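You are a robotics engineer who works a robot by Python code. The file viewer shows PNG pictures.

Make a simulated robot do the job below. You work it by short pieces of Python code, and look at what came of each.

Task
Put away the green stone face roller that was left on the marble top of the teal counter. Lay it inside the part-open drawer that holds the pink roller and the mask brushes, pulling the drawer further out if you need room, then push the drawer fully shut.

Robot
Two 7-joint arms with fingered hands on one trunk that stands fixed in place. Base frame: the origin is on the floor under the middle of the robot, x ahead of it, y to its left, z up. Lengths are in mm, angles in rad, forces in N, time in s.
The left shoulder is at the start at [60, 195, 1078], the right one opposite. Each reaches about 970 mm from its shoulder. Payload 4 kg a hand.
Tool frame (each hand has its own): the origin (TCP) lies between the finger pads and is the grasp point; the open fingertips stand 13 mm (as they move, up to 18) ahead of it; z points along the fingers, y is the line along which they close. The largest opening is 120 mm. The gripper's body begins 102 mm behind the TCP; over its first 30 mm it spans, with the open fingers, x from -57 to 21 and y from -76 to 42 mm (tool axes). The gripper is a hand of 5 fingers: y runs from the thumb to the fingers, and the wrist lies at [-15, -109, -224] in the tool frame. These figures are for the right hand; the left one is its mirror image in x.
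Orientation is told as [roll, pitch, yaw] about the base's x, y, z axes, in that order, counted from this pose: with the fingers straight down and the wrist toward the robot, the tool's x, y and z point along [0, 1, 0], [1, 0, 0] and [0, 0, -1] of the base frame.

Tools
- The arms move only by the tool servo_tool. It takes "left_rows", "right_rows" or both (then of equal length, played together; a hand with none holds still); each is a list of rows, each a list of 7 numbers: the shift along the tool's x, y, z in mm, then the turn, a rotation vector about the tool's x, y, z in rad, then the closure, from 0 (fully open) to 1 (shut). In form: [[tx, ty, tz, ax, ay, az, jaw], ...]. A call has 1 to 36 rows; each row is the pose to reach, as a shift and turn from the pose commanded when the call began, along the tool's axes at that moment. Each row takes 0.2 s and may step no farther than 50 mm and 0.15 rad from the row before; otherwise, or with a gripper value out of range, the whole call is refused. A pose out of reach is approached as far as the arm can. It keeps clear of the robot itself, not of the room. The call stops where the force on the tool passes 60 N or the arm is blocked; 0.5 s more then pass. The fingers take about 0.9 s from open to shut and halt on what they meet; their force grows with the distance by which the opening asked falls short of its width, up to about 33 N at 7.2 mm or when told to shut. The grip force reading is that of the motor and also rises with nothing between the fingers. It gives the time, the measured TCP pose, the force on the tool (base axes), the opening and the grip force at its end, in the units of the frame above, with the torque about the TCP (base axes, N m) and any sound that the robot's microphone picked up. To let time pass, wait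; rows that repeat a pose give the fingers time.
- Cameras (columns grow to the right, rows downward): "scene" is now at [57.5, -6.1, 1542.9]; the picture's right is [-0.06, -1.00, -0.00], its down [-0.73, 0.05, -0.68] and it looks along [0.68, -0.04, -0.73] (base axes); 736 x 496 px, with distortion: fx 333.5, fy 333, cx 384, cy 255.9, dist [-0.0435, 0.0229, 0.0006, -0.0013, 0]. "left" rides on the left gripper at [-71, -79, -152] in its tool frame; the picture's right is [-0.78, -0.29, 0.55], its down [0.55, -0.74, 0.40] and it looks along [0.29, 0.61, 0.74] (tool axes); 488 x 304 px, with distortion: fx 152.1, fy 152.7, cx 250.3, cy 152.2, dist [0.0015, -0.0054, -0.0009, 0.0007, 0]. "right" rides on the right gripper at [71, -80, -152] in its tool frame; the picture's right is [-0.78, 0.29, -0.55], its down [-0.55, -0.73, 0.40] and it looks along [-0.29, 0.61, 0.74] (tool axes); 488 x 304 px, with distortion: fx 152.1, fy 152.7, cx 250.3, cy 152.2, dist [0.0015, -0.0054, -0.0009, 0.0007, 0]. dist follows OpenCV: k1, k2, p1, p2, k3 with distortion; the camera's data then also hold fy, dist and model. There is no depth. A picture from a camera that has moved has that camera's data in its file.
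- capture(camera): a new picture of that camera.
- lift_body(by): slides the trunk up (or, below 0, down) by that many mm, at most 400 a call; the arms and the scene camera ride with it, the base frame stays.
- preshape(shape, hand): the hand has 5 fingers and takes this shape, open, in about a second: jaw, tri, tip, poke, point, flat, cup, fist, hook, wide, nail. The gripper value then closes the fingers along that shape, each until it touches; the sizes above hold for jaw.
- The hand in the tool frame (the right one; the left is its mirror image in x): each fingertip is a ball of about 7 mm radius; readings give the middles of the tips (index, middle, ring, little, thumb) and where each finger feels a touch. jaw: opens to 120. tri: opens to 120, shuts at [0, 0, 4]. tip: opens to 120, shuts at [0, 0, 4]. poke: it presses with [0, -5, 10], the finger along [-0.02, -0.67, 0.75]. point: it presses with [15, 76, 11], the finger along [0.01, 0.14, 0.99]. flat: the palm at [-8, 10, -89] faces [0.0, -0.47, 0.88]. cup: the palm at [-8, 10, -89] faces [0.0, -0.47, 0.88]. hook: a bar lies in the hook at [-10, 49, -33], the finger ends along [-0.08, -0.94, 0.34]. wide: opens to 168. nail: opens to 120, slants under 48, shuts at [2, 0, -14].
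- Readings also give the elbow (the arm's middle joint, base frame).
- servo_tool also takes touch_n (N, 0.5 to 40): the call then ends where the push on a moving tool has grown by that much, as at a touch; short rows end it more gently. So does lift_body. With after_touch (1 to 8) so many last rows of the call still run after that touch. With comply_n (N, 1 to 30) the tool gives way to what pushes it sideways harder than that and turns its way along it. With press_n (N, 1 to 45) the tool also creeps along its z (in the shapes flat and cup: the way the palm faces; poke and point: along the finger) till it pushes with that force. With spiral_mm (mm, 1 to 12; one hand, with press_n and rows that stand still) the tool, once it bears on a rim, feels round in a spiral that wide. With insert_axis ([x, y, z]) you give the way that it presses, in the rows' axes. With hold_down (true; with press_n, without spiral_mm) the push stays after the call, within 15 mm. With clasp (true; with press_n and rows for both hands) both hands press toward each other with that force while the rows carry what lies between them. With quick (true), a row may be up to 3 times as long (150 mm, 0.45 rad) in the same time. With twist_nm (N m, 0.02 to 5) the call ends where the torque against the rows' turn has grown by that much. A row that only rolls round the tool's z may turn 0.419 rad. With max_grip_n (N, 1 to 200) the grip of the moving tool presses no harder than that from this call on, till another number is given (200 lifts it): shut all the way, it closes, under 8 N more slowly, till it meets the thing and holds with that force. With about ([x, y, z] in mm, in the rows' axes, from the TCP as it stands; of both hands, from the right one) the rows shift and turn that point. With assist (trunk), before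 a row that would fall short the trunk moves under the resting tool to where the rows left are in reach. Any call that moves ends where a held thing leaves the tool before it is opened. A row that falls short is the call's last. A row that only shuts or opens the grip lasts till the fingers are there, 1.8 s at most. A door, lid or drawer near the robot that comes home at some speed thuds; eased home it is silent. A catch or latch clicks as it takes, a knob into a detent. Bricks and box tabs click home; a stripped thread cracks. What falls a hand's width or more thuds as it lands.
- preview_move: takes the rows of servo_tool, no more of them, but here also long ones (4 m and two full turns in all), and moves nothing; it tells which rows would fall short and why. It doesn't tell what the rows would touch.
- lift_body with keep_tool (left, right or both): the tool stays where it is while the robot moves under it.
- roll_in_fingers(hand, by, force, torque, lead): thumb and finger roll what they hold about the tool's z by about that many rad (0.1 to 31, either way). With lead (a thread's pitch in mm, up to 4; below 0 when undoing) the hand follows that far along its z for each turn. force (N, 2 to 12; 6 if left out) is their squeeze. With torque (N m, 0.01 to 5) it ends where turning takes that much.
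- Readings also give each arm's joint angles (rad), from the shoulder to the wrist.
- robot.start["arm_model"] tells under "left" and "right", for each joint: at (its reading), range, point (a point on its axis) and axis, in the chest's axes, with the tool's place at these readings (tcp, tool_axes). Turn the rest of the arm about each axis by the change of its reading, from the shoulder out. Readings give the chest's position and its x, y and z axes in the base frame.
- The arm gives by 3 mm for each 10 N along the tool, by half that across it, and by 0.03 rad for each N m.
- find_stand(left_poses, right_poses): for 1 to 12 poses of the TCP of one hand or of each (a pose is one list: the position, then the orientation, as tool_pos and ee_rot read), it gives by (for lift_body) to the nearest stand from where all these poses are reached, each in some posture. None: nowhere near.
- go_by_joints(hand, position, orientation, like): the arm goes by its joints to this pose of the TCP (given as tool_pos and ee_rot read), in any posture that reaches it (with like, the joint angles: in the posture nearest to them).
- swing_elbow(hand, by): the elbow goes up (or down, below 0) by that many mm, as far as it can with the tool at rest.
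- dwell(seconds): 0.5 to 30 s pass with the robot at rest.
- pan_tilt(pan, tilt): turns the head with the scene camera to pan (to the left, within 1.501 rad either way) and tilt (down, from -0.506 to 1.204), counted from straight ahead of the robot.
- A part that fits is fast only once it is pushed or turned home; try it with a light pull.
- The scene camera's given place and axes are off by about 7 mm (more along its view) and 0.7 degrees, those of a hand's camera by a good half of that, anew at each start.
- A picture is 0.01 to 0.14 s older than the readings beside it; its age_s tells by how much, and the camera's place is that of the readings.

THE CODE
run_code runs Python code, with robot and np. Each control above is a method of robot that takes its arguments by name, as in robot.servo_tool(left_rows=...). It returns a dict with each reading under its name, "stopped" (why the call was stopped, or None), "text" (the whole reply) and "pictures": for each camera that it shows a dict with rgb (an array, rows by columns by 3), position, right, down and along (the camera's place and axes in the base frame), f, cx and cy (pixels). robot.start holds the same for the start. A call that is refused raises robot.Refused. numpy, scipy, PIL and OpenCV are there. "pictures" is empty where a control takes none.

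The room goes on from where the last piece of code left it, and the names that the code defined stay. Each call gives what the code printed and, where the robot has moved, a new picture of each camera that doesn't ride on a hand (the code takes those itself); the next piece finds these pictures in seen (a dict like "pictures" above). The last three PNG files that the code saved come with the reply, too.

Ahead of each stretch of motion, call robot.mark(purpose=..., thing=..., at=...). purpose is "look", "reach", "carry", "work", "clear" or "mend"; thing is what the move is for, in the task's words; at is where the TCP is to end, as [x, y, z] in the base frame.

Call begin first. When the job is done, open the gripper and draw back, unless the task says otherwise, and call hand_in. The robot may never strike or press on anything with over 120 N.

Request:
begin()

```text
The code runs in /workdir/runs/start0.
time: 0.0
left_tool_pos: [691.3, 111.9, 1124.4]
left_ee_rot: [0.0, 0.0, 0.0]
left_contact_force: [-0.9, 0.2, 0.1]
left_torque: [0.03, -0.01, 0.01]
left_opening: 119.6
left_grasp_force: 0.1
left_shape: jaw
left_fingertips: [[-6.0, 67.0, 4.8], [10.0, 66.9, 5.0], [28.0, 67.4, -0.4], [43.3, 68.8, -18.1], [0.6, -67.2, 2.1]]
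left_joint angles: [-0.23, 0.443, 0.194, 1.566, -0.878, 0.796, 0.794]
left_elbow: [235.8, 253.6, 1377.7]
right_tool_pos: [504.3, -305.5, 1077.9]
right_ee_rot: [0.002, 0.001, 0.0]
right_contact_force: [-0.5, -0.8, -0.1]
right_torque: [-0.02, 0.03, -0.02]
right_opening: 119.7
right_grasp_force: 0.1
right_shape: jaw
right_fingertips: [[6.7, 67.0, 5.5], [-10.9, 67.3, 5.1], [-27.9, 67.2, -0.2], [-43.3, 69.0, -17.8], [-0.2, -67.0, 1.8]]
right_joint angles: [0.227, -0.147, 0.244, 2.204, -0.583, 0.483, 0.347]
right_elbow: [48.2, -303.2, 1413.9]
trunk travel left (down, up): [-500.0, 90.0]
chest position: [2.2, -0.4, 1077.3]
chest axes: [[1.0, 0.0, -0.0016], [0.0, 1.0, 0.0004], [0.0016, -0.0004, 1.0]]
head pan, tilt: [-0.065, 0.824]
at 0 s; pictures: scene
```

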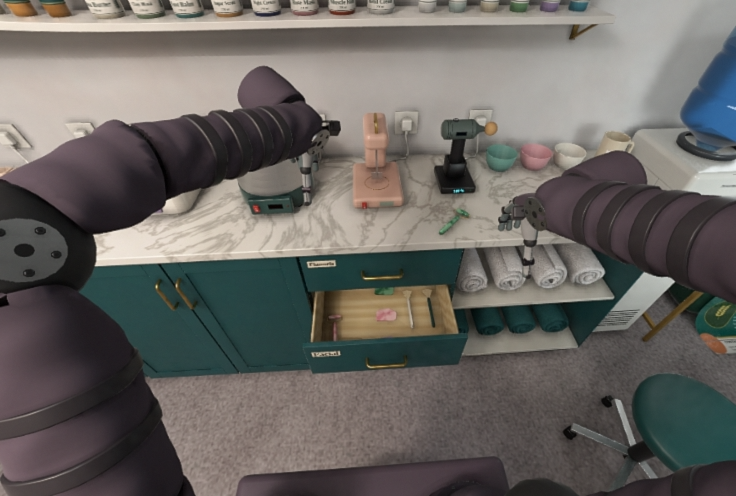

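```python
import numpy as np, cv2
from PIL import Image
print(robot.start.keys())
P={}
for c in ['scene','left','right']:
    r=robot.capture(camera=c)
    print(r.keys())
    p=r['pictures'][c]
    P[c]=p
    print({k:v for k,v in p.items() if k!='rgb'})
im=Image.fromarray(P['scene']['rgb'])
im.crop((280,170,540,390)).resize((1300,1100),Image.LANCZOS).save('a.png')
Image.fromarray(P['left']['rgb']).resize((976,608),Image.LANCZOS).save('b.png')
Image.fromarray(P['right']['rgb']).resize((976,608),Image.LANCZOS).save('c.png')
print(robot.start['arm_model'])
```

```text
dict_keys(['stopped', 'text', 'time', 'left_tool_pos', 'left_ee_rot', 'left_contact_force', 'left_torque', 'left_opening', 'left_grasp_force', 'left_shape', 'left_fingertips', 'left_joint angles', 'left_elbow', 'right_tool_pos', 'right_ee_rot', 'right_contact_force', 'right_torque', 'right_opening', 'right_grasp_force', 'right_shape', 'right_fingertips', 'right_joint angles', 'right_elbow', 'trunk travel left (down, up)', 'chest position', 'chest axes', 'head pan, tilt', 'pictures', 'arm_model'])
dict_keys(['stopped', 'text', 'taken', 'pictures'])
{'position': array([  57.5,   -6.1, 1542.9]), 'right': array([-6.430e-02, -9.979e-01, -3.000e-04]), 'down': array([-0.7328,  0.0474, -0.6788]), 'along': array([ 0.6774, -0.0434, -0.7343]), 'f': 333.5, 'cx': 384.0, 'cy': 255.9, 'fy': 333.0, 'dist': array([-0.0435,  0.0229,  0.0006, -0.0013,  0.    ]), 'model': 'radial', 'age_s': 0.022}
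dict_keys(['stopped', 'text', 'taken', 'pictures'])
{'position': array([ 612.2,   39.8, 1277.1]), 'right': array([-0.2911, -0.7857, -0.5459]), 'down': array([-0.7348,  0.549 , -0.3984]), 'along': array([ 0.6127,  0.2851, -0.7372]), 'f': 152.1, 'cx': 250.3, 'cy': 152.2, 'fy': 152.7, 'dist': array([ 0.0015, -0.0054, -0.0009,  0.0007,  0.    ]), 'model': 'radial', 'age_s': 0.046}
dict_keys(['stopped', 'text', 'taken', 'pictures'])
{'position': array([ 424.4, -233.4, 1229.5]), 'right': array([ 0.2922, -0.7855,  0.5456]), 'down': array([-0.735 , -0.5494, -0.3973]), 'along': array([ 0.6118, -0.2849, -0.7379]), 'f': 152.1, 'cx': 250.3, 'cy': 152.2, 'fy': 152.7, 'dist': array([ 0.0015, -0.0054, -0.0009,  0.0007,  0.    ]), 'model': 'radial', 'age_s': 0.019}
{'left': {'at': [-0.23108, 0.44244, 0.19321, 1.56556, -0.87755, 0.7957, 0.79412], 'range': [[-2.25147, 2.25147], [-1.46608, 2.05949], [-2.56563, 2.56563], [0.03491, 2.56563], [-2.86234, 2.86234], [-2.00713, 2.00713], [-3.00197, 3.00197]], 'point': [[58.5, 138.0, -155.8], [58.3, 195.1, 0.3], [102.2, 218.1, 93.6], [235.5, 252.7, 301.7], [344.0, 203.3, 306.1], [578.6, 126.3, 272.8], [620.8, 126.3, 217.0]], 'axis': [[-0.0015, 0.3433, 0.9392], [0.2296, 0.9143, -0.3338], [-0.4154, -0.2181, -0.8831], [0.3943, 0.8317, -0.3909], [-0.8219, 0.5094, 0.2548], [0.5682, 0.7013, 0.4305], [-0.6042, 0.0004, 0.7968]], 'slides': [False, False, False, False, False, False, False], 'tcp': [687.8, 111.2, 49.4], 'tool_axes': [[-0.0003, 1.0, -0.0007], [1.0, 0.0003, 0.003], [0.003, -0.0007, -1.0]]}, 'right': {'at': [0.22637, -0.14696, 0.24504, 2.20453, -0.58242, 0.48346, 0.34732], 'range': [[-2.25147, 2.25147], [-1.46608, 2.05949], [-2.56563, 2.56563], [0.03491, 2.56563], [-2.86234, 2.86234], [-2.00713, 2.00713], [-3.00197, 3.00197]], 'point': [[58.5,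 -137.3, -155.7], [58.3, -194.2, 0.5], [43.0, -226.7, 99.9], [44.7, -303.8, 337.1], [162.3, -295.8, 318.8], [392.3, -318.5, 225.8], [434.5, -318.5, 170.0]], 'axis': [[0.0015, 0.3425, -0.9395], [0.2239, 0.9155, 0.3341], [-0.1443, -0.3079, 0.9404], [-0.0166, 0.951, 0.3089], [0.8828, 0.159, -0.4422], [-0.2721, 0.9401, -0.2053], [0.6035, 0.0006, -0.7974]], 'slides': [False, False, False, False, False, False, False], 'tcp': [501.3, -303.4, 2.3], 'tool_axes': [[-0.0007, 1.0, 0.0002], [1.0, 0.0007, 0.0021], [0.0021, 0.0002, -1.0]]}}
at 0 s; pictures: a.png, b.png, c.png
```

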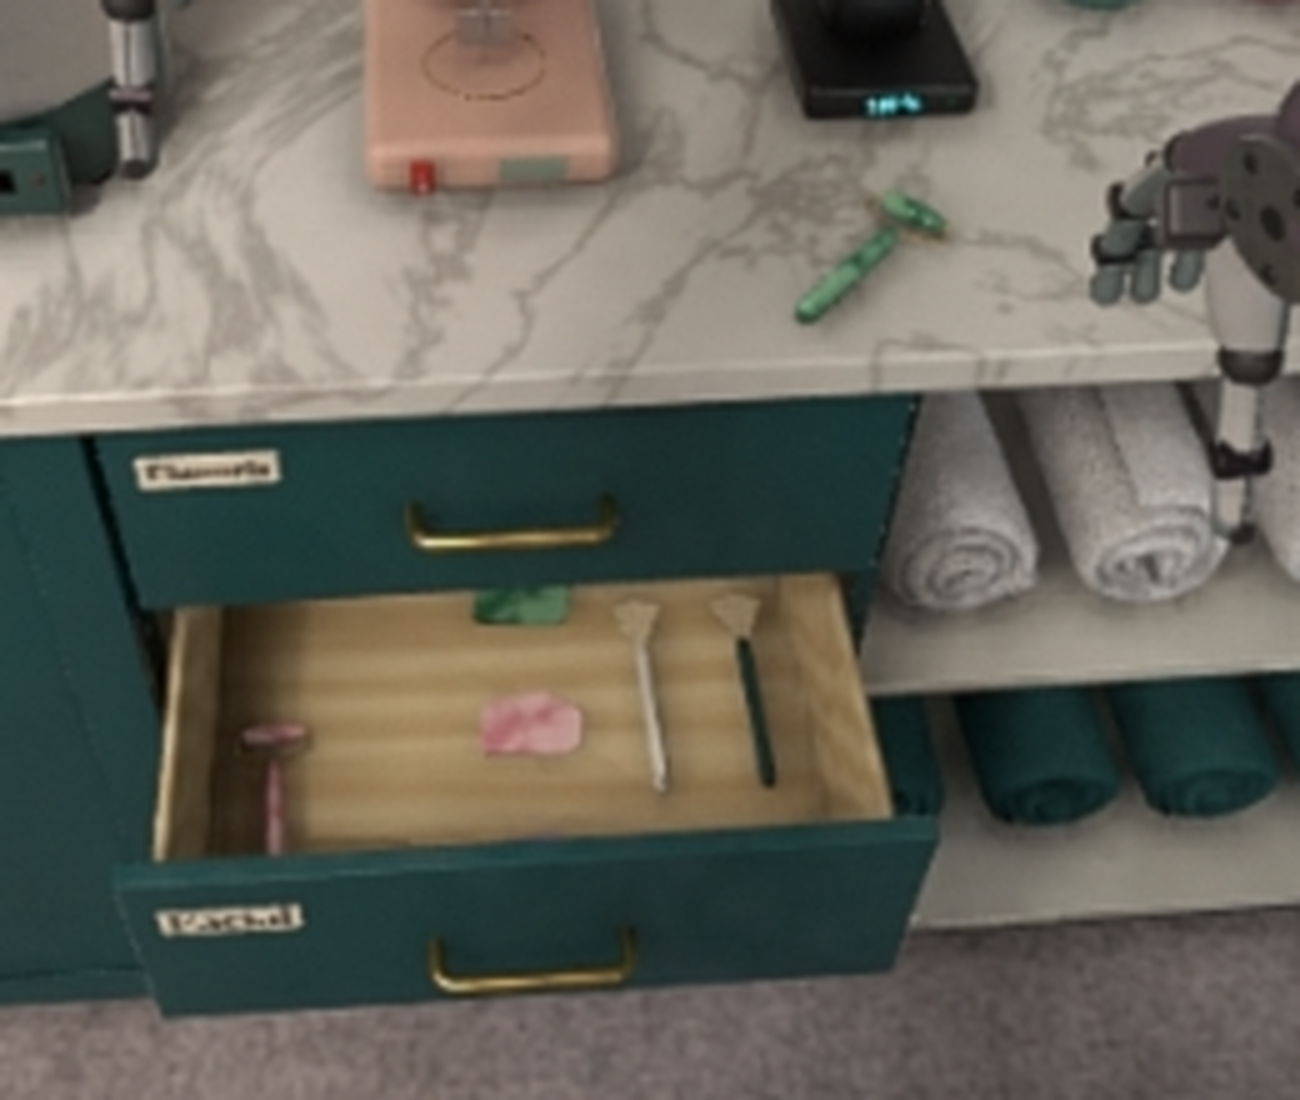

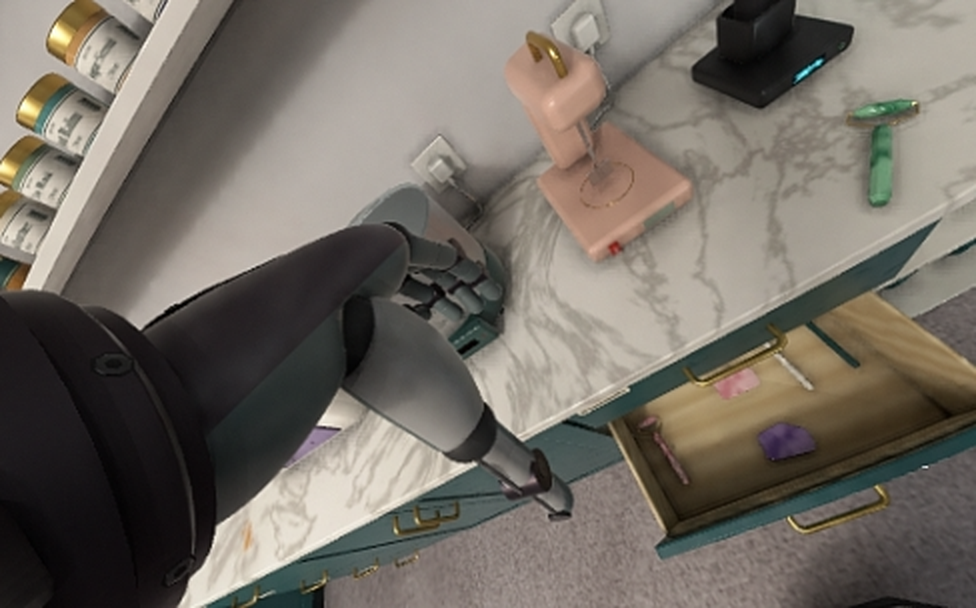

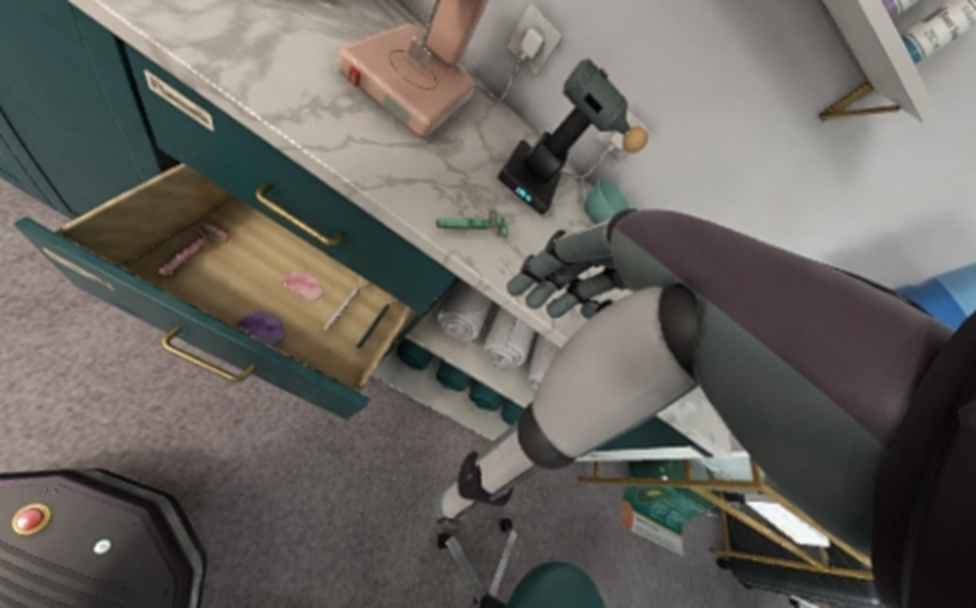

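```python
def ray(p,u,v):
    K=np.array([[p['f'],0,p['cx']],[0,p['fy'],p['cy']],[0,0,1]])
    x,y=cv2.undistortPoints(np.array([[[u,v]]],float),K,np.array(p['dist']))[0,0]
    d=x*p['right']+y*p['down']+p['along']
    return np.array(p['position']),d/np.linalg.norm(d)
def tri(*obs):
    A=np.zeros((3,3));b=np.zeros(3);rs=[]
    for p,u,v in obs:
        o,d=ray(p,u,v);M=np.eye(3)-np.outer(d,d);A+=M;b+=M@o;rs.append((o,M))
    X=np.linalg.solve(A,b)
    return X.round(1),[round(float(np.linalg.norm(M@(X-o))),1) for o,M in rs]
def onz(p,u,v,z):
    o,d=ray(p,u,v);return (o+d*(z-o[2])/d[2]).round(1)
def onx(p,u,v,x):
    o,d=ray(p,u,v);return (o+d*(x-o[0])/d[0]).round(1)
def proj(p,X):
    X=np.atleast_2d(np.array(X,float))-p['position']
    c=np.stack([X@p['right'],X@p['down'],X@p['along']],1)
    K=np.array([[p['f'],0,p['cx']],[0,p['fy'],p['cy']],[0,0,1]])
    return cv2.projectPoints(c,np.zeros(3),np.zeros(3),K,np.array(p['dist']))[0][:,0]
from PIL import ImageDraw
def crop(p,box,s,name,grid=10,pts=None):
    x0,y0,x1,y1=box
    im=Image.fromarray(p['rgb']).crop(box).resize(((x1-x0)*s,(y1-y0)*s),Image.BICUBIC)
    d=ImageDraw.Draw(im)
    if grid:
        for x in range(-(-x0//grid)*grid,x1,grid):
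            X=(x-x0+.5)*s;d.line([(X,0),(X,8)],fill='yellow');d.text((X+2,8),str(x),fill='yellow')
        for y in range(-(-y0//grid)*grid,y1,grid):
            Y=(y-y0+.5)*s;d.line([(0,Y),(8,Y)],fill='yellow');d.text((10,Y-5),str(y),fill='yellow')
        for x in range(-(-x0//grid)*grid,x1,grid):
            for y in range(-(-y0//grid)*grid,y1,grid):
                X=(x-x0+.5)*s;Y=(y-y0+.5)*s;d.ellipse([X-1,Y-1,X+1,Y+1],fill='red')
    if pts is not None:
        for u,v in proj(p,pts):
            X=(u-x0+.5)*s;Y=(v-y0+.5)*s;d.line([(X-6,Y),(X+6,Y)],fill='cyan');d.line([(X,Y-6),(X,Y+6)],fill='cyan')
    im.save(name)
crop(P['scene'],(420,180,490,250),14,'a.png')
crop(P['left'],(400,30,470,110),14,'b.png')
crop(P['right'],(205,80,275,140),14,'c.png')
```

```text
at 0 s; pictures: a.png, b.png, c.png
```

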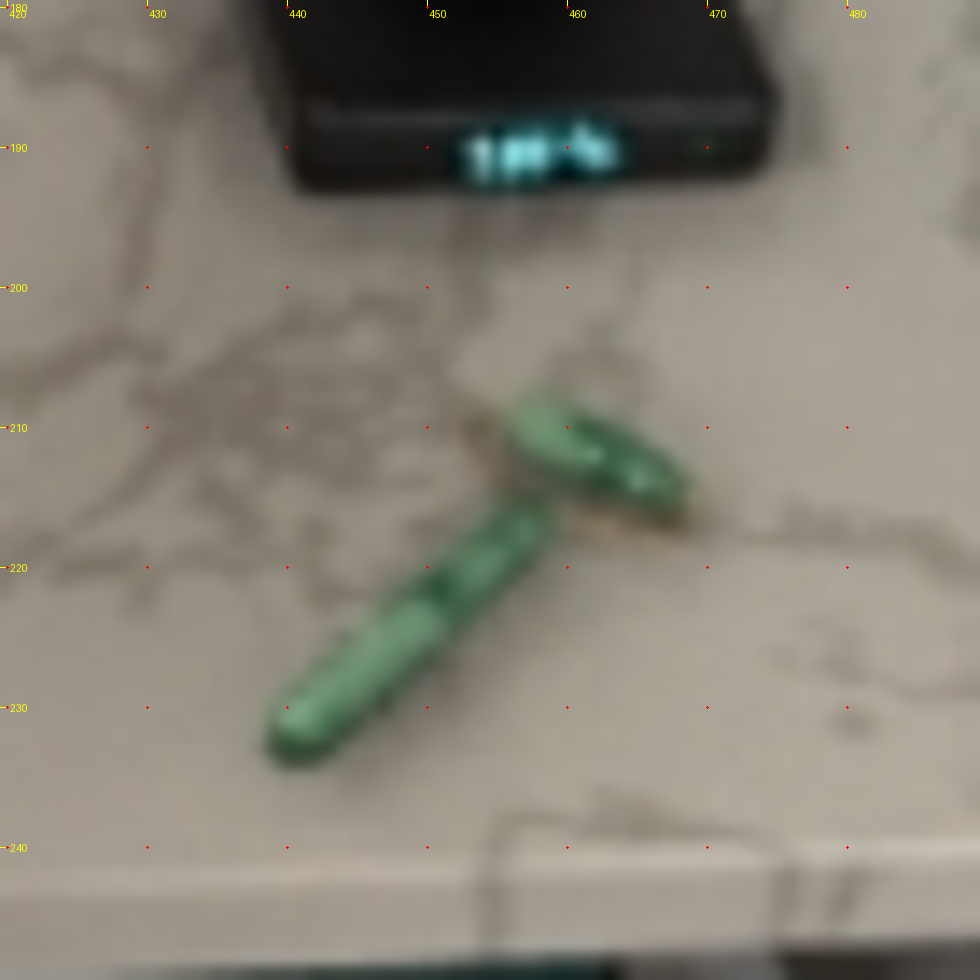

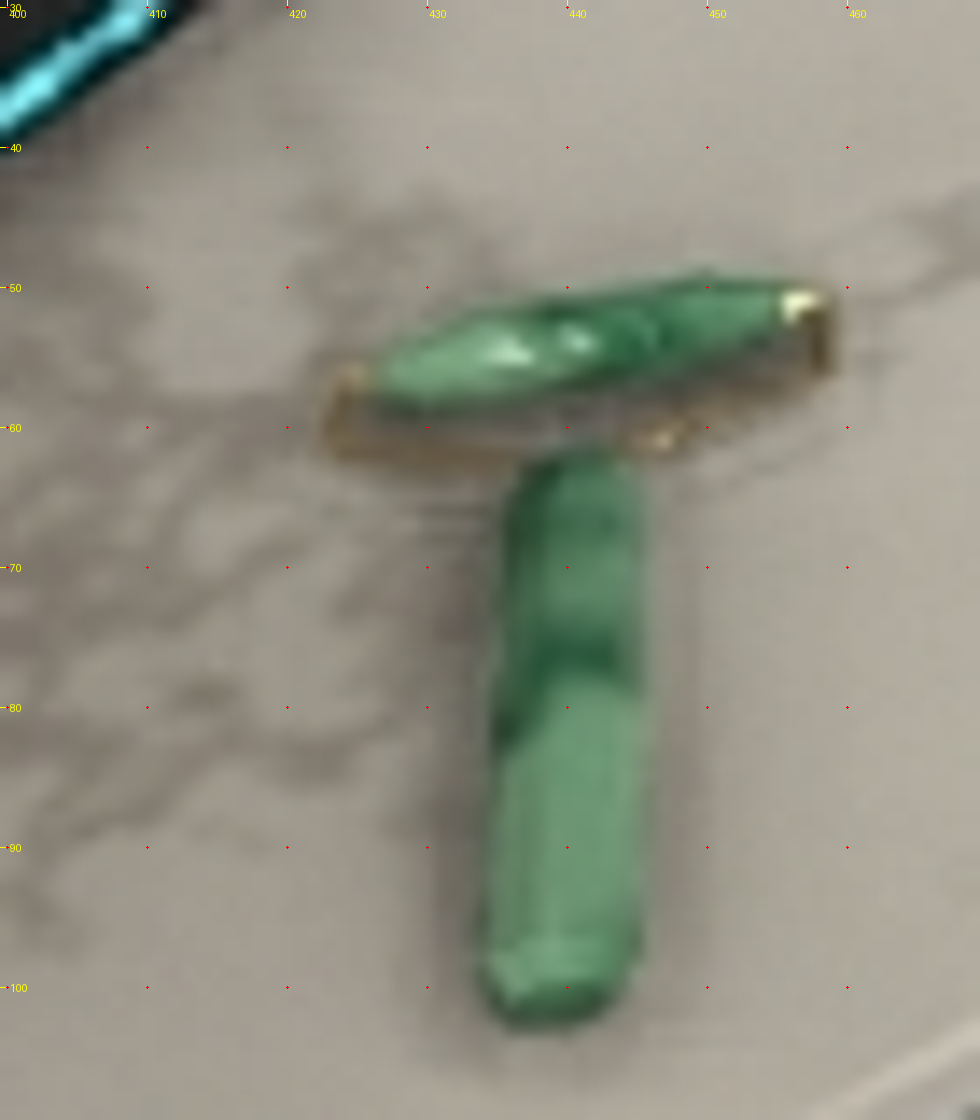

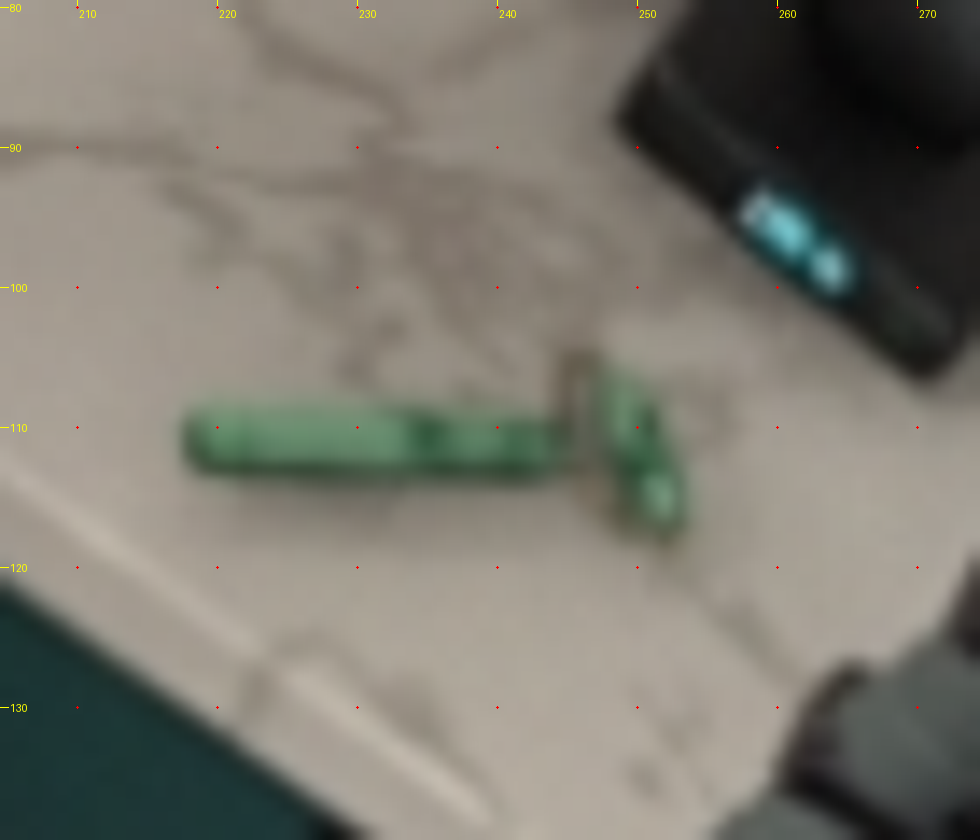

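```python
S,L,R=P['scene'],P['left'],P['right']
print('tail',tri((S,440.7,231.8),(L,439,98.5),(R,219.5,111)))
print('neck',tri((S,457,216.5),(L,440.7,65.5),(R,243,111.5)))
print('dark',tri((S,451,221.5),(L,440.3,76.5),(R,235,111.2)))
print('head',tri((S,462,212),(L,440.5,54),(R,250.3,111.5)))
print('headL',tri((S,455.5,208.5),(L,425.5,57.3),(R,247.5,105.5)))
print('headR',tri((S,468.8,215.2),(L,456,51.2),(R,252.5,117.5)))
print('vein edge',tri((S,454.3,241.3),(R,223.5,127.5)))
print('base corner',tri((S,440.8,193),(R,248.7,88.5)))
crop(S,(295,235,475,385),7,'a.png')
crop(L,(290,130,488,290),6,'b.png')
crop(R,(0,50,240,220),5,'c.png')
```

```text
tail (array([ 761.9, -222.6,  888. ]), [13.1, 8.0, 5.9])
neck (array([ 821. , -282.3,  892.2]), [12.3, 5.9, 6.7])
dark (array([ 799.4, -260.1,  892. ]), [12.5, 7.0, 5.8])
head (array([ 843.4, -303.6,  892.5]), [14.2, 6.9, 7.5])
headL (array([ 857.4, -285.1,  894.5]), [12.9, 5.8, 7.2])
headR (array([ 828.7, -321.1,  891. ]), [13.8, 7.5, 6.5])
vein edge (array([ 767.1, -264.4,  832.6]), [5.8, 5.8])
base corner (array([ 948.6, -256.2,  885.8]), [11.6, 11.6])
at 0 s; pictures: a.png, b.png, c.png
```

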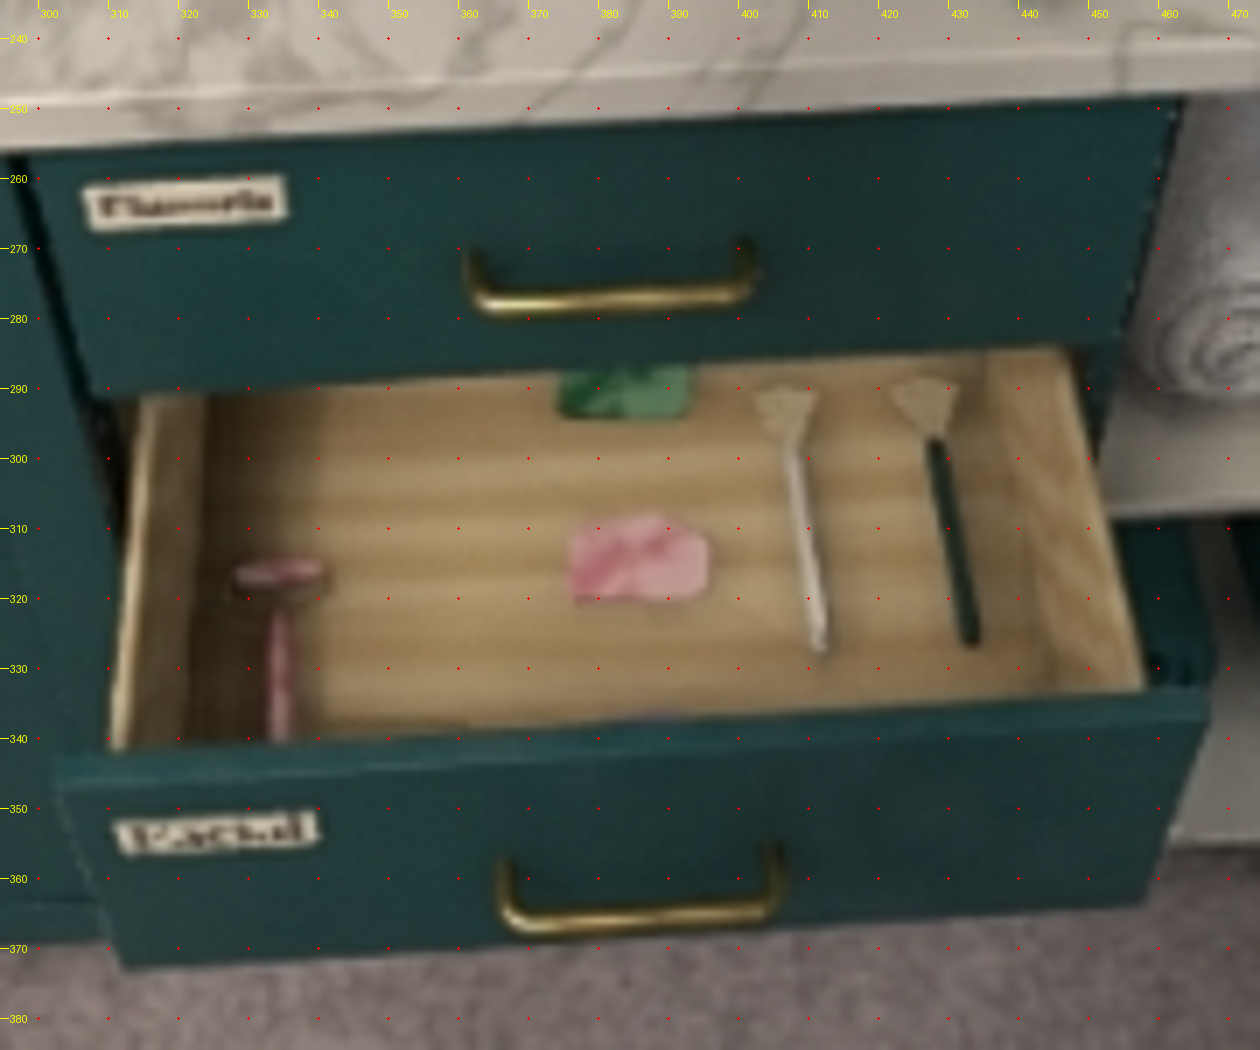

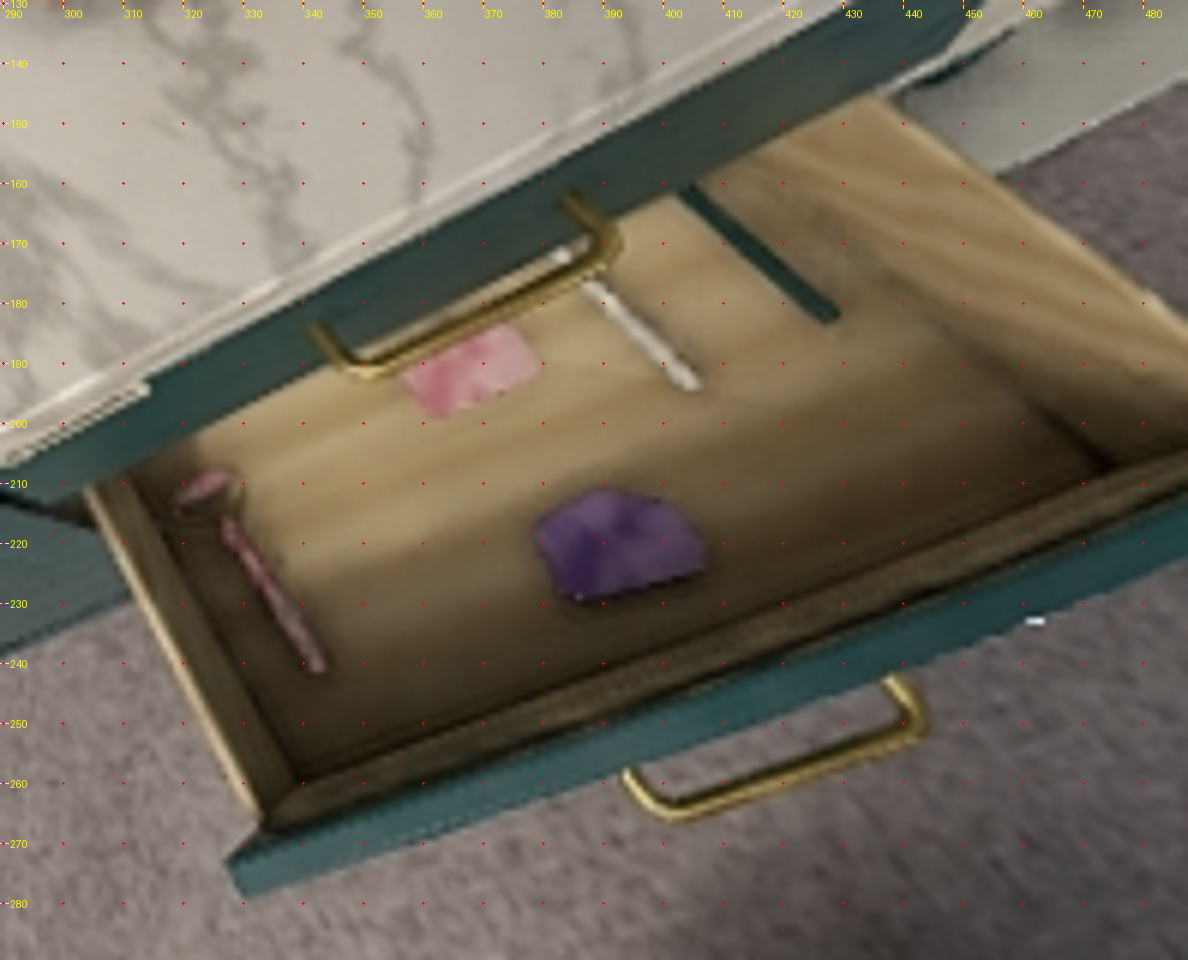

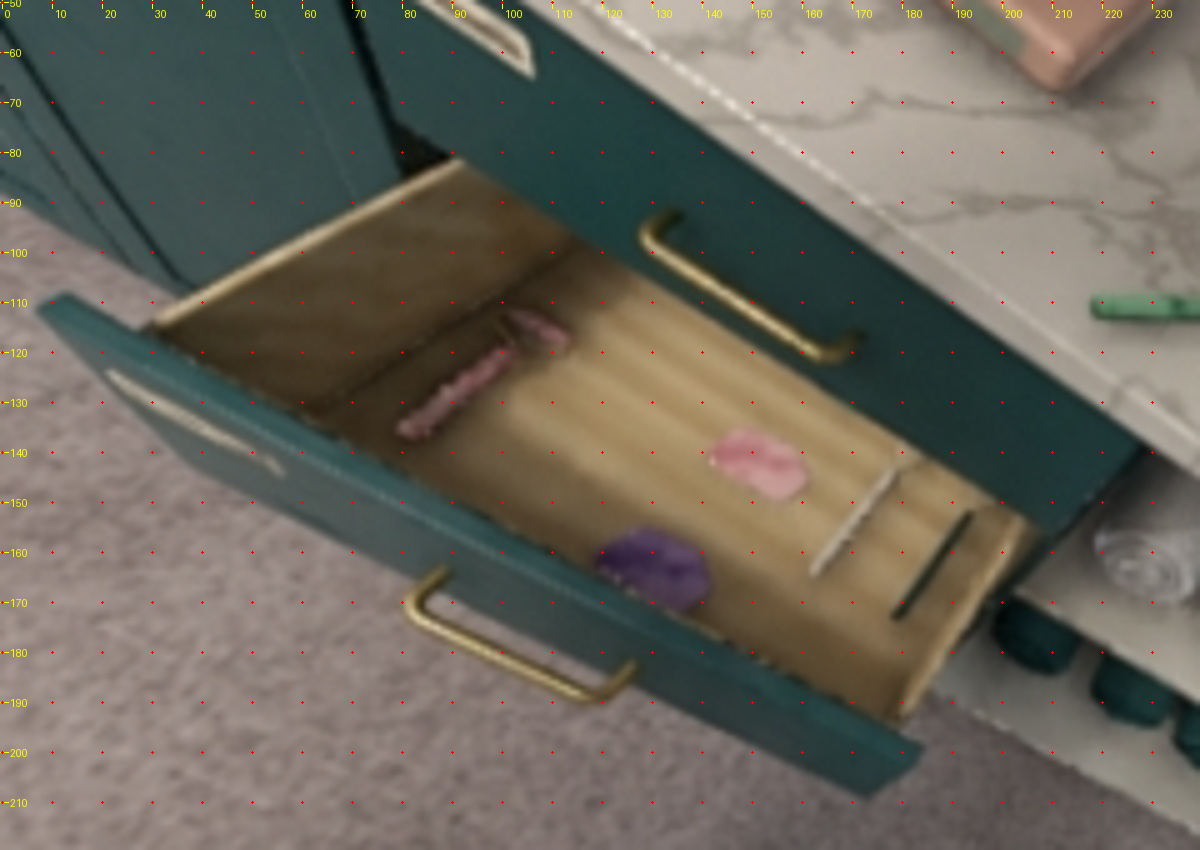

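```python
from scipy.optimize import least_squares
from scipy.spatial.transform import Rotation as Rot
crop(S,(485,180,565,290),10,'a.png',pts=None)
crop(S,(280,110,350,220),10,'b.png')
def Rof(rpy):
    R0=np.array([[0,1,0],[1,0,0],[0,0,-1]],float).T
    return Rot.from_euler('xyz',rpy).as_matrix()@R0
st=robot.start
for h,box,n in (('right',(485,180,565,290),'a.png'),('left',(280,110,350,220),'b.png')):
    Rm=Rof(st[h+'_ee_rot']);tp=np.array(st[h+'_tool_pos'])
    tips=np.array(st[h+'_fingertips'])@Rm.T+tp
    print(tips,proj(S,tips))
    crop(S,box,10,n,pts=tips)
```

```text
[[ 571.29447991 -298.78901341 1072.34641375]
 [ 571.59484456 -316.38977821 1072.71091279]
 [ 571.5001106  -333.4003442  1077.97699958]
 [ 573.31767886 -348.83551338 1095.54435561]
 [ 437.2982331  -305.6963996  1076.16660449]] [[505.47684654 222.69790179]
 [513.46905521 222.15128997]
 [521.91069048 220.00953286]
 [531.21365911 212.82785251]
 [532.01171136 269.02321322]]
[[ 758.3  105.9 1119.6]
 [ 758.2  121.9 1119.4]
 [ 758.7  139.9 1124.8]
 [ 760.1  155.2 1142.5]
 [ 624.1  112.5 1122.3]] [[317.32413274 162.14439407]
 [310.49567754 162.50677951]
 [302.41320342 160.66795214]
 [294.44355927 153.82927839]
 [309.17463248 196.00401706]]
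at 0 s; pictures: a.png, b.png
```

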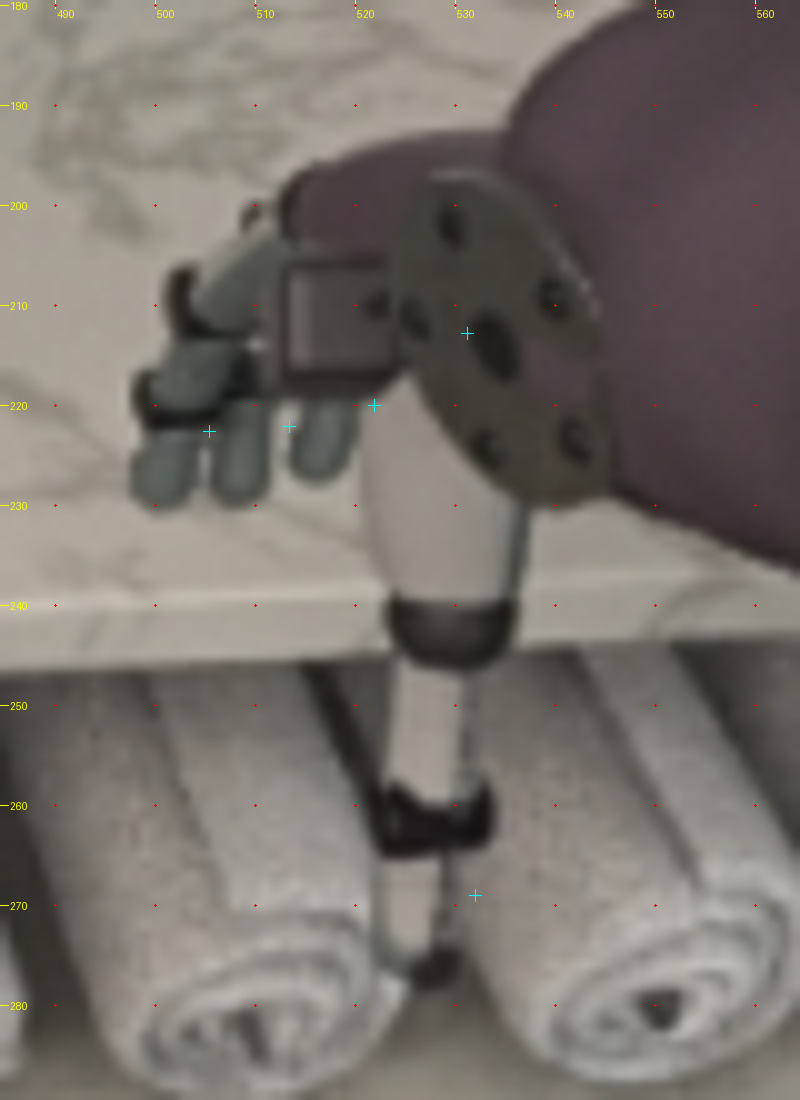

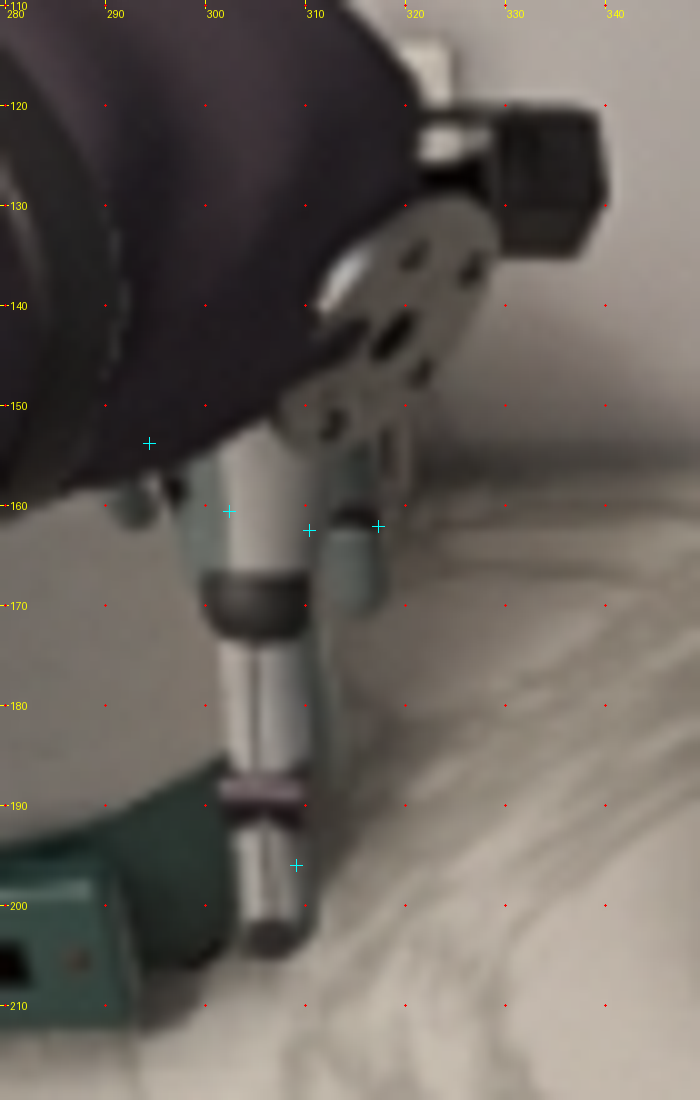

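```python
obs={
'tail':dict(S=(440.7,231.8),L=(439,98.5),R=(219.5,111)),
'neck':dict(S=(457,216.5),L=(440.7,65.5),R=(243,111.5)),
'dark':dict(S=(451,221.5),L=(440.3,76.5),R=(235,111.2)),
'head':dict(S=(462,212),L=(440.5,54),R=(250.3,111.5)),
'headL':dict(S=(455.5,208.5),L=(425.5,57.3),R=(247.5,105.5)),
'headR':dict(S=(468.8,215.2),L=(456,51.2),R=(252.5,117.5)),
'vein':dict(S=(454.3,241.3),R=(223.5,127.5)),
'gunbase':dict(S=(440.8,193),R=(248.7,88.5)),
'pinkhead':dict(S=(334.5,316.5),L=(323.7,210.7),R=(107.5,115.5)),
'pinktail':dict(L=(342.7,241),R=(80.5,136)),
'wbrush':dict(S=(411.8,327.3),L=(405,193.7),R=(162.3,164.3)),
'gbrush':dict(S=(433.4,326.5),L=(428.3,182.7),R=(178.7,173)),
'gneck':dict(S=(428,297.5),R=(193.5,152)),
'pinkstone':dict(S=(385.8,314.5),R=(151,142),L=(367.5,191)),
'purple':dict(L=(392.5,220.3),R=(130,163.5)),
'hL':dict(S=(367.8,366),L=(400.5,264.5),R=(82,171.5)),
'hR':dict(S=(405,364.3),L=(442.5,251.3),R=(119,189)),
'uL':dict(S=(363.3,277.5),L=(349,191.3),R=(129,97.5)),
'uR':dict(S=(401.2,276),L=(391.5,172),R=(166,121)),
'fLf':dict(S=(302.3,347.5),L=(331,279),R=(7,111.5)),
'fLb':dict(S=(302.5,343),L=(327,272.5),R=(13,107.8)),
'fRb':dict(S=(466.5,332.5),R=(184,199)),
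'fRlow':dict(S=(458,363.5),R=(173.5,209.5)),
'upBL':dict(S=(307.5,291.5),R=(78.5,73.5)),
'redsw':dict(S=(364.3,205.2),L=(307.5,124),R=(176.5,38)),
}
tipsR=np.array(st['right_fingertips'])@Rof(st['right_ee_rot']).T+st['right_tool_pos']
tipsL=np.array(st['left_fingertips'])@Rof(st['left_ee_rot']).T+st['left_tool_pos']
ctl=[('S',tipsR[0],(500.7,227.2)),('S',tipsR[1],(508.3,227)),('S',tipsR[2],(516.2,224.7)),('S',tipsR[4],(525.7,274.3)),('S',tipsL[0],(315,168.2)),('S',tipsL[4],(307,201.8))]
def corr(p,c):
    # c: shift (camera axes) and rotation vector (camera axes)
    q=dict(p);M=np.stack([p['right'],p['down'],p['along']],1)
    q['position']=p['position']+M@c[:3]
    M2=M@Rot.from_rotvec(c[3:]).as_matrix()
    q['right'],q['down'],q['along']=M2.T
    return q
cams={'S':S,'L':L,'R':R};kind={'S':0,'L':1,'R':2}
def bundle(obs,cams,kind,ctl):
    names=list(obs)
    X0=np.array([tri(*[(cams[k],*uv) for k,uv in obs[n].items()])[0] for n in names])
    sig=np.array([[4,4,7,.008,.008,.008],[2.5,2.5,4,.005,.005,.005],[2.5,2.5,4,.005,.005,.005]])
    def f(x):
        c=x[:18].reshape(3,6);X=x[18:].reshape(-1,3)
        cc={k:corr(cams[k],c[kind[k]]) for k in cams}
        r=[(c/sig).ravel()]
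        for n,x_ in zip(names,X):
            for k,uv in obs[n].items(): r.append((proj(cc[k],x_)[0]-uv)/0.6)
        for k,x_,uv in ctl: r.append((proj(cc[k],x_)[0]-uv)/0.8)
        return np.concatenate(r)
    s=least_squares(f,np.r_[np.zeros(18),X0.ravel()],loss='soft_l1',x_scale=np.r_[sig.ravel(),np.ones(X0.size)*3])
    c=s.x[:18].reshape(3,6);X=dict(zip(names,s.x[18:].reshape(-1,3)))
    cc={k:corr(cams[k],c[kind[k]]) for k in cams}
    print(c.round(4))
    for n in names: print(n,X[n].round(1),[np.round(proj(cc[k],X[n])[0]-uv,1).tolist() for k,uv in obs[n].items()])
    for k,x_,uv in ctl: print(k,np.round(proj(cc[k],x_)[0]-uv,1))
    return c,X,cc
C,X,cc=bundle(obs,cams,kind,ctl)
```

```text
[[ 3.0245e+00 -1.8982e+00 -8.5898e+00  1.1600e-02  5.7000e-03  1.0000e-03]
 [-1.5343e+00  4.3690e-01 -1.4210e+00 -8.0000e-04 -3.0000e-03  3.5000e-03]
 [ 2.9370e-01  2.1331e+00  1.8017e+00 -6.2000e-03  1.9000e-03 -2.8000e-03]]
tail [ 764.6 -228.   889. ] [[0.2, -0.3], [-0.0, 0.5], [0.3, -0.1]]
neck [ 826.  -289.   890.7] [[-0.2, 0.4], [-0.0, -0.3], [-0.1, 0.0]]
dark [ 803.4 -266.2  891.8] [[0.1, 0.2], [-0.0, 0.1], [0.2, -0.2]]
head [ 849.4 -311.   890.7] [[0.1, -0.2], [0.0, 0.0], [-0.2, 0.1]]
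headL [ 864.  -292.3  892.1] [[-0.3, 0.2], [-0.0, -0.3], [-0.1, 0.1]]
headR [ 834.4 -328.9  889.4] [[-0.1, -0.3], [0.0, 0.2], [0.2, 0.1]]
vein [ 732.8 -263.6  876. ] [[0.1, 0.4], [0.1, -0.4]]
gunbase [ 962.2 -266.   883.3] [[0.0, -0.1], [-0.1, 0.1]]
pinkhead [737.2 121.6 514.9] [[-0.0, 0.1], [0.1, 0.1], [0.2, -0.3]]
pinktail [616.6 118.5 512.8] [[0.1, -0.3], [-0.2, 0.1]]
wbrush [ 673.6 -155.2  514. ] [[0.2, 0.2], [-0.0, -0.0], [-0.1, -0.3]]
gbrush [ 674.4 -232.9  511.7] [[0.1, -0.2], [-0.1, 0.1], [-0.0, 0.2]]
gneck [ 801.4 -232.9  513.1] [[-0.1, -0.1], [0.0, 0.1]]
pinkstone [732.2 -64.7 518.1] [[-0.3, -0.1], [0.2, 0.1], [0.1, 0.1]]
purple [615.  -64.1 514.7] [[-0.1, 0.6], [0.5, -0.2]]
hL [510.9   4.9 574.1] [[0.4, 0.1], [-0.2, 0.1], [-0.0, -0.2]]
hR [ 509.6 -107.6  573.5] [[-0.4, -0.1], [0.2, -1.0], [-0.3, 0.4]]
uL [714.    6.9 756.9] [[0.0, 0.1], [-0.0, 0.2], [0.2, -0.1]]
uR [ 712.8 -109.4  756.8] [[-0.3, -0.0], [0.1, -1.2], [-0.6, 0.4]]
fLf [540.8 193.1 660.6] [[0.3, -0.2], [-0.4, 0.1], [-0.1, 0.3]]
fLb [556.7 195.4 658.8] [[-0.1, -0.2], [-0.2, 0.4], [0.2, 0.2]]
fRb [ 552.9 -295.   667.5] [[-0.1, -0.0], [0.0, 0.1]]
fRlow [ 540.8 -298.4  483.7] [[0.2, 0.1], [-0.1, -0.2]]
upBL [740.5 194.8 667.2] [[0.0, 0.1], [0.0, -0.1]]
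redsw [888.   -6.1 902. ] [[-0.2, -0.2], [0.1, 0.0], [0.0, 0.1]]
S [-0.3  0.6]
S [-0.   0.2]
S [0.4 0.4]
S [ 0.6 -0.8]
S [-0.1 -0.2]
S [-0.3 -0.2]
at 0 s; pictures: none, as the robot has not moved
```

```python
Sc,Lc,Rc=cc['S'],cc['L'],cc['R']
# top-down view of the drawer floor
def ortho(p,z,xr,yr,s=3):
    xs=np.arange(xr[1],xr[0],-1/s);ys=np.arange(yr[1],yr[0],-1/s)
    XX,YY=np.meshgrid(xs,ys,indexing='ij')
    uv=proj(p,np.stack([XX.ravel(),YY.ravel(),np.full(XX.size,z)],1)).reshape(*XX.shape,2).astype(np.float32)
    im=Image.fromarray(cv2.remap(p['rgb'],uv[...,0],uv[...,1],cv2.INTER_CUBIC))
    d=ImageDraw.Draw(im)
    g=50 if xr[1]-xr[0]>220 else 20
    for x in range(-(-xr[0]//g)*g,xr[1],g):
        Y=(xr[1]-x)*s;d.text((0,Y),str(x),fill='yellow')
        for y in range(-(-yr[0]//g)*g,yr[1],g):
            Xp=(yr[1]-y)*s;d.ellipse([Xp-1.5,Y-1.5,Xp+1.5,Y+1.5],fill='red')
    for y in range(-(-yr[0]//g)*g,yr[1],g): d.text(((yr[1]-y)*s,0),str(y),fill='yellow')
    return im
ortho(Lc,513,(540,860),(-290,190),2.5).save('a.png')
ortho(Rc,513,(540,860),(-290,190),2.5).save('b.png')
ims=[ortho(p,890,(730,890),(-360,-200),3) for p in (Sc,Lc,Rc)]
Image.fromarray(np.hstack([np.array(i) for i in ims])).save('c.png')
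print('box front wall top inner L',tri((Lc,336,263.5),(Rc,33,115)))
print('floor corner R', onz(Lc,475,207,509), 'floor corner L',onz(Lc,340,259,509))
print('counter edge',onz(Sc,454,241.5,882),onz(Sc,330,248.3,882),onz(Rc,160,79,882),onz(Lc,360,163.5,882))
for pose in ([806,-269,895,0,0,0.8],[806,-269,960,0,0,0.8],[680,45,522,0,0,0.6],[735,-50,630,0,-0.6,0]):
    print(pose,robot.find_stand(right_poses=[pose])['text'])
```

```text
box front wall top inner L (array([568.4, 158.4, 653.8]), [1.6, 1.6])
floor corner R [ 565.7 -270.8  509. ] floor corner L [568.3 163.1 509. ]
counter edge [ 727.6 -260.2  882. ] [723.3  95.4 882. ] [733.8 -62.3 882. ] [730.3 -39.6 882. ]
[806, -269, 895, 0, 0, 0.8] by: None
[806, -269, 960, 0, 0, 0.8] by: None
[680, 45, 522, 0, 0, 0.6] by: -200.0
[735, -50, 630, 0, -0.6, 0] by: 0.0
at 0 s; pictures: scene, a.png, b.png, c.png
```

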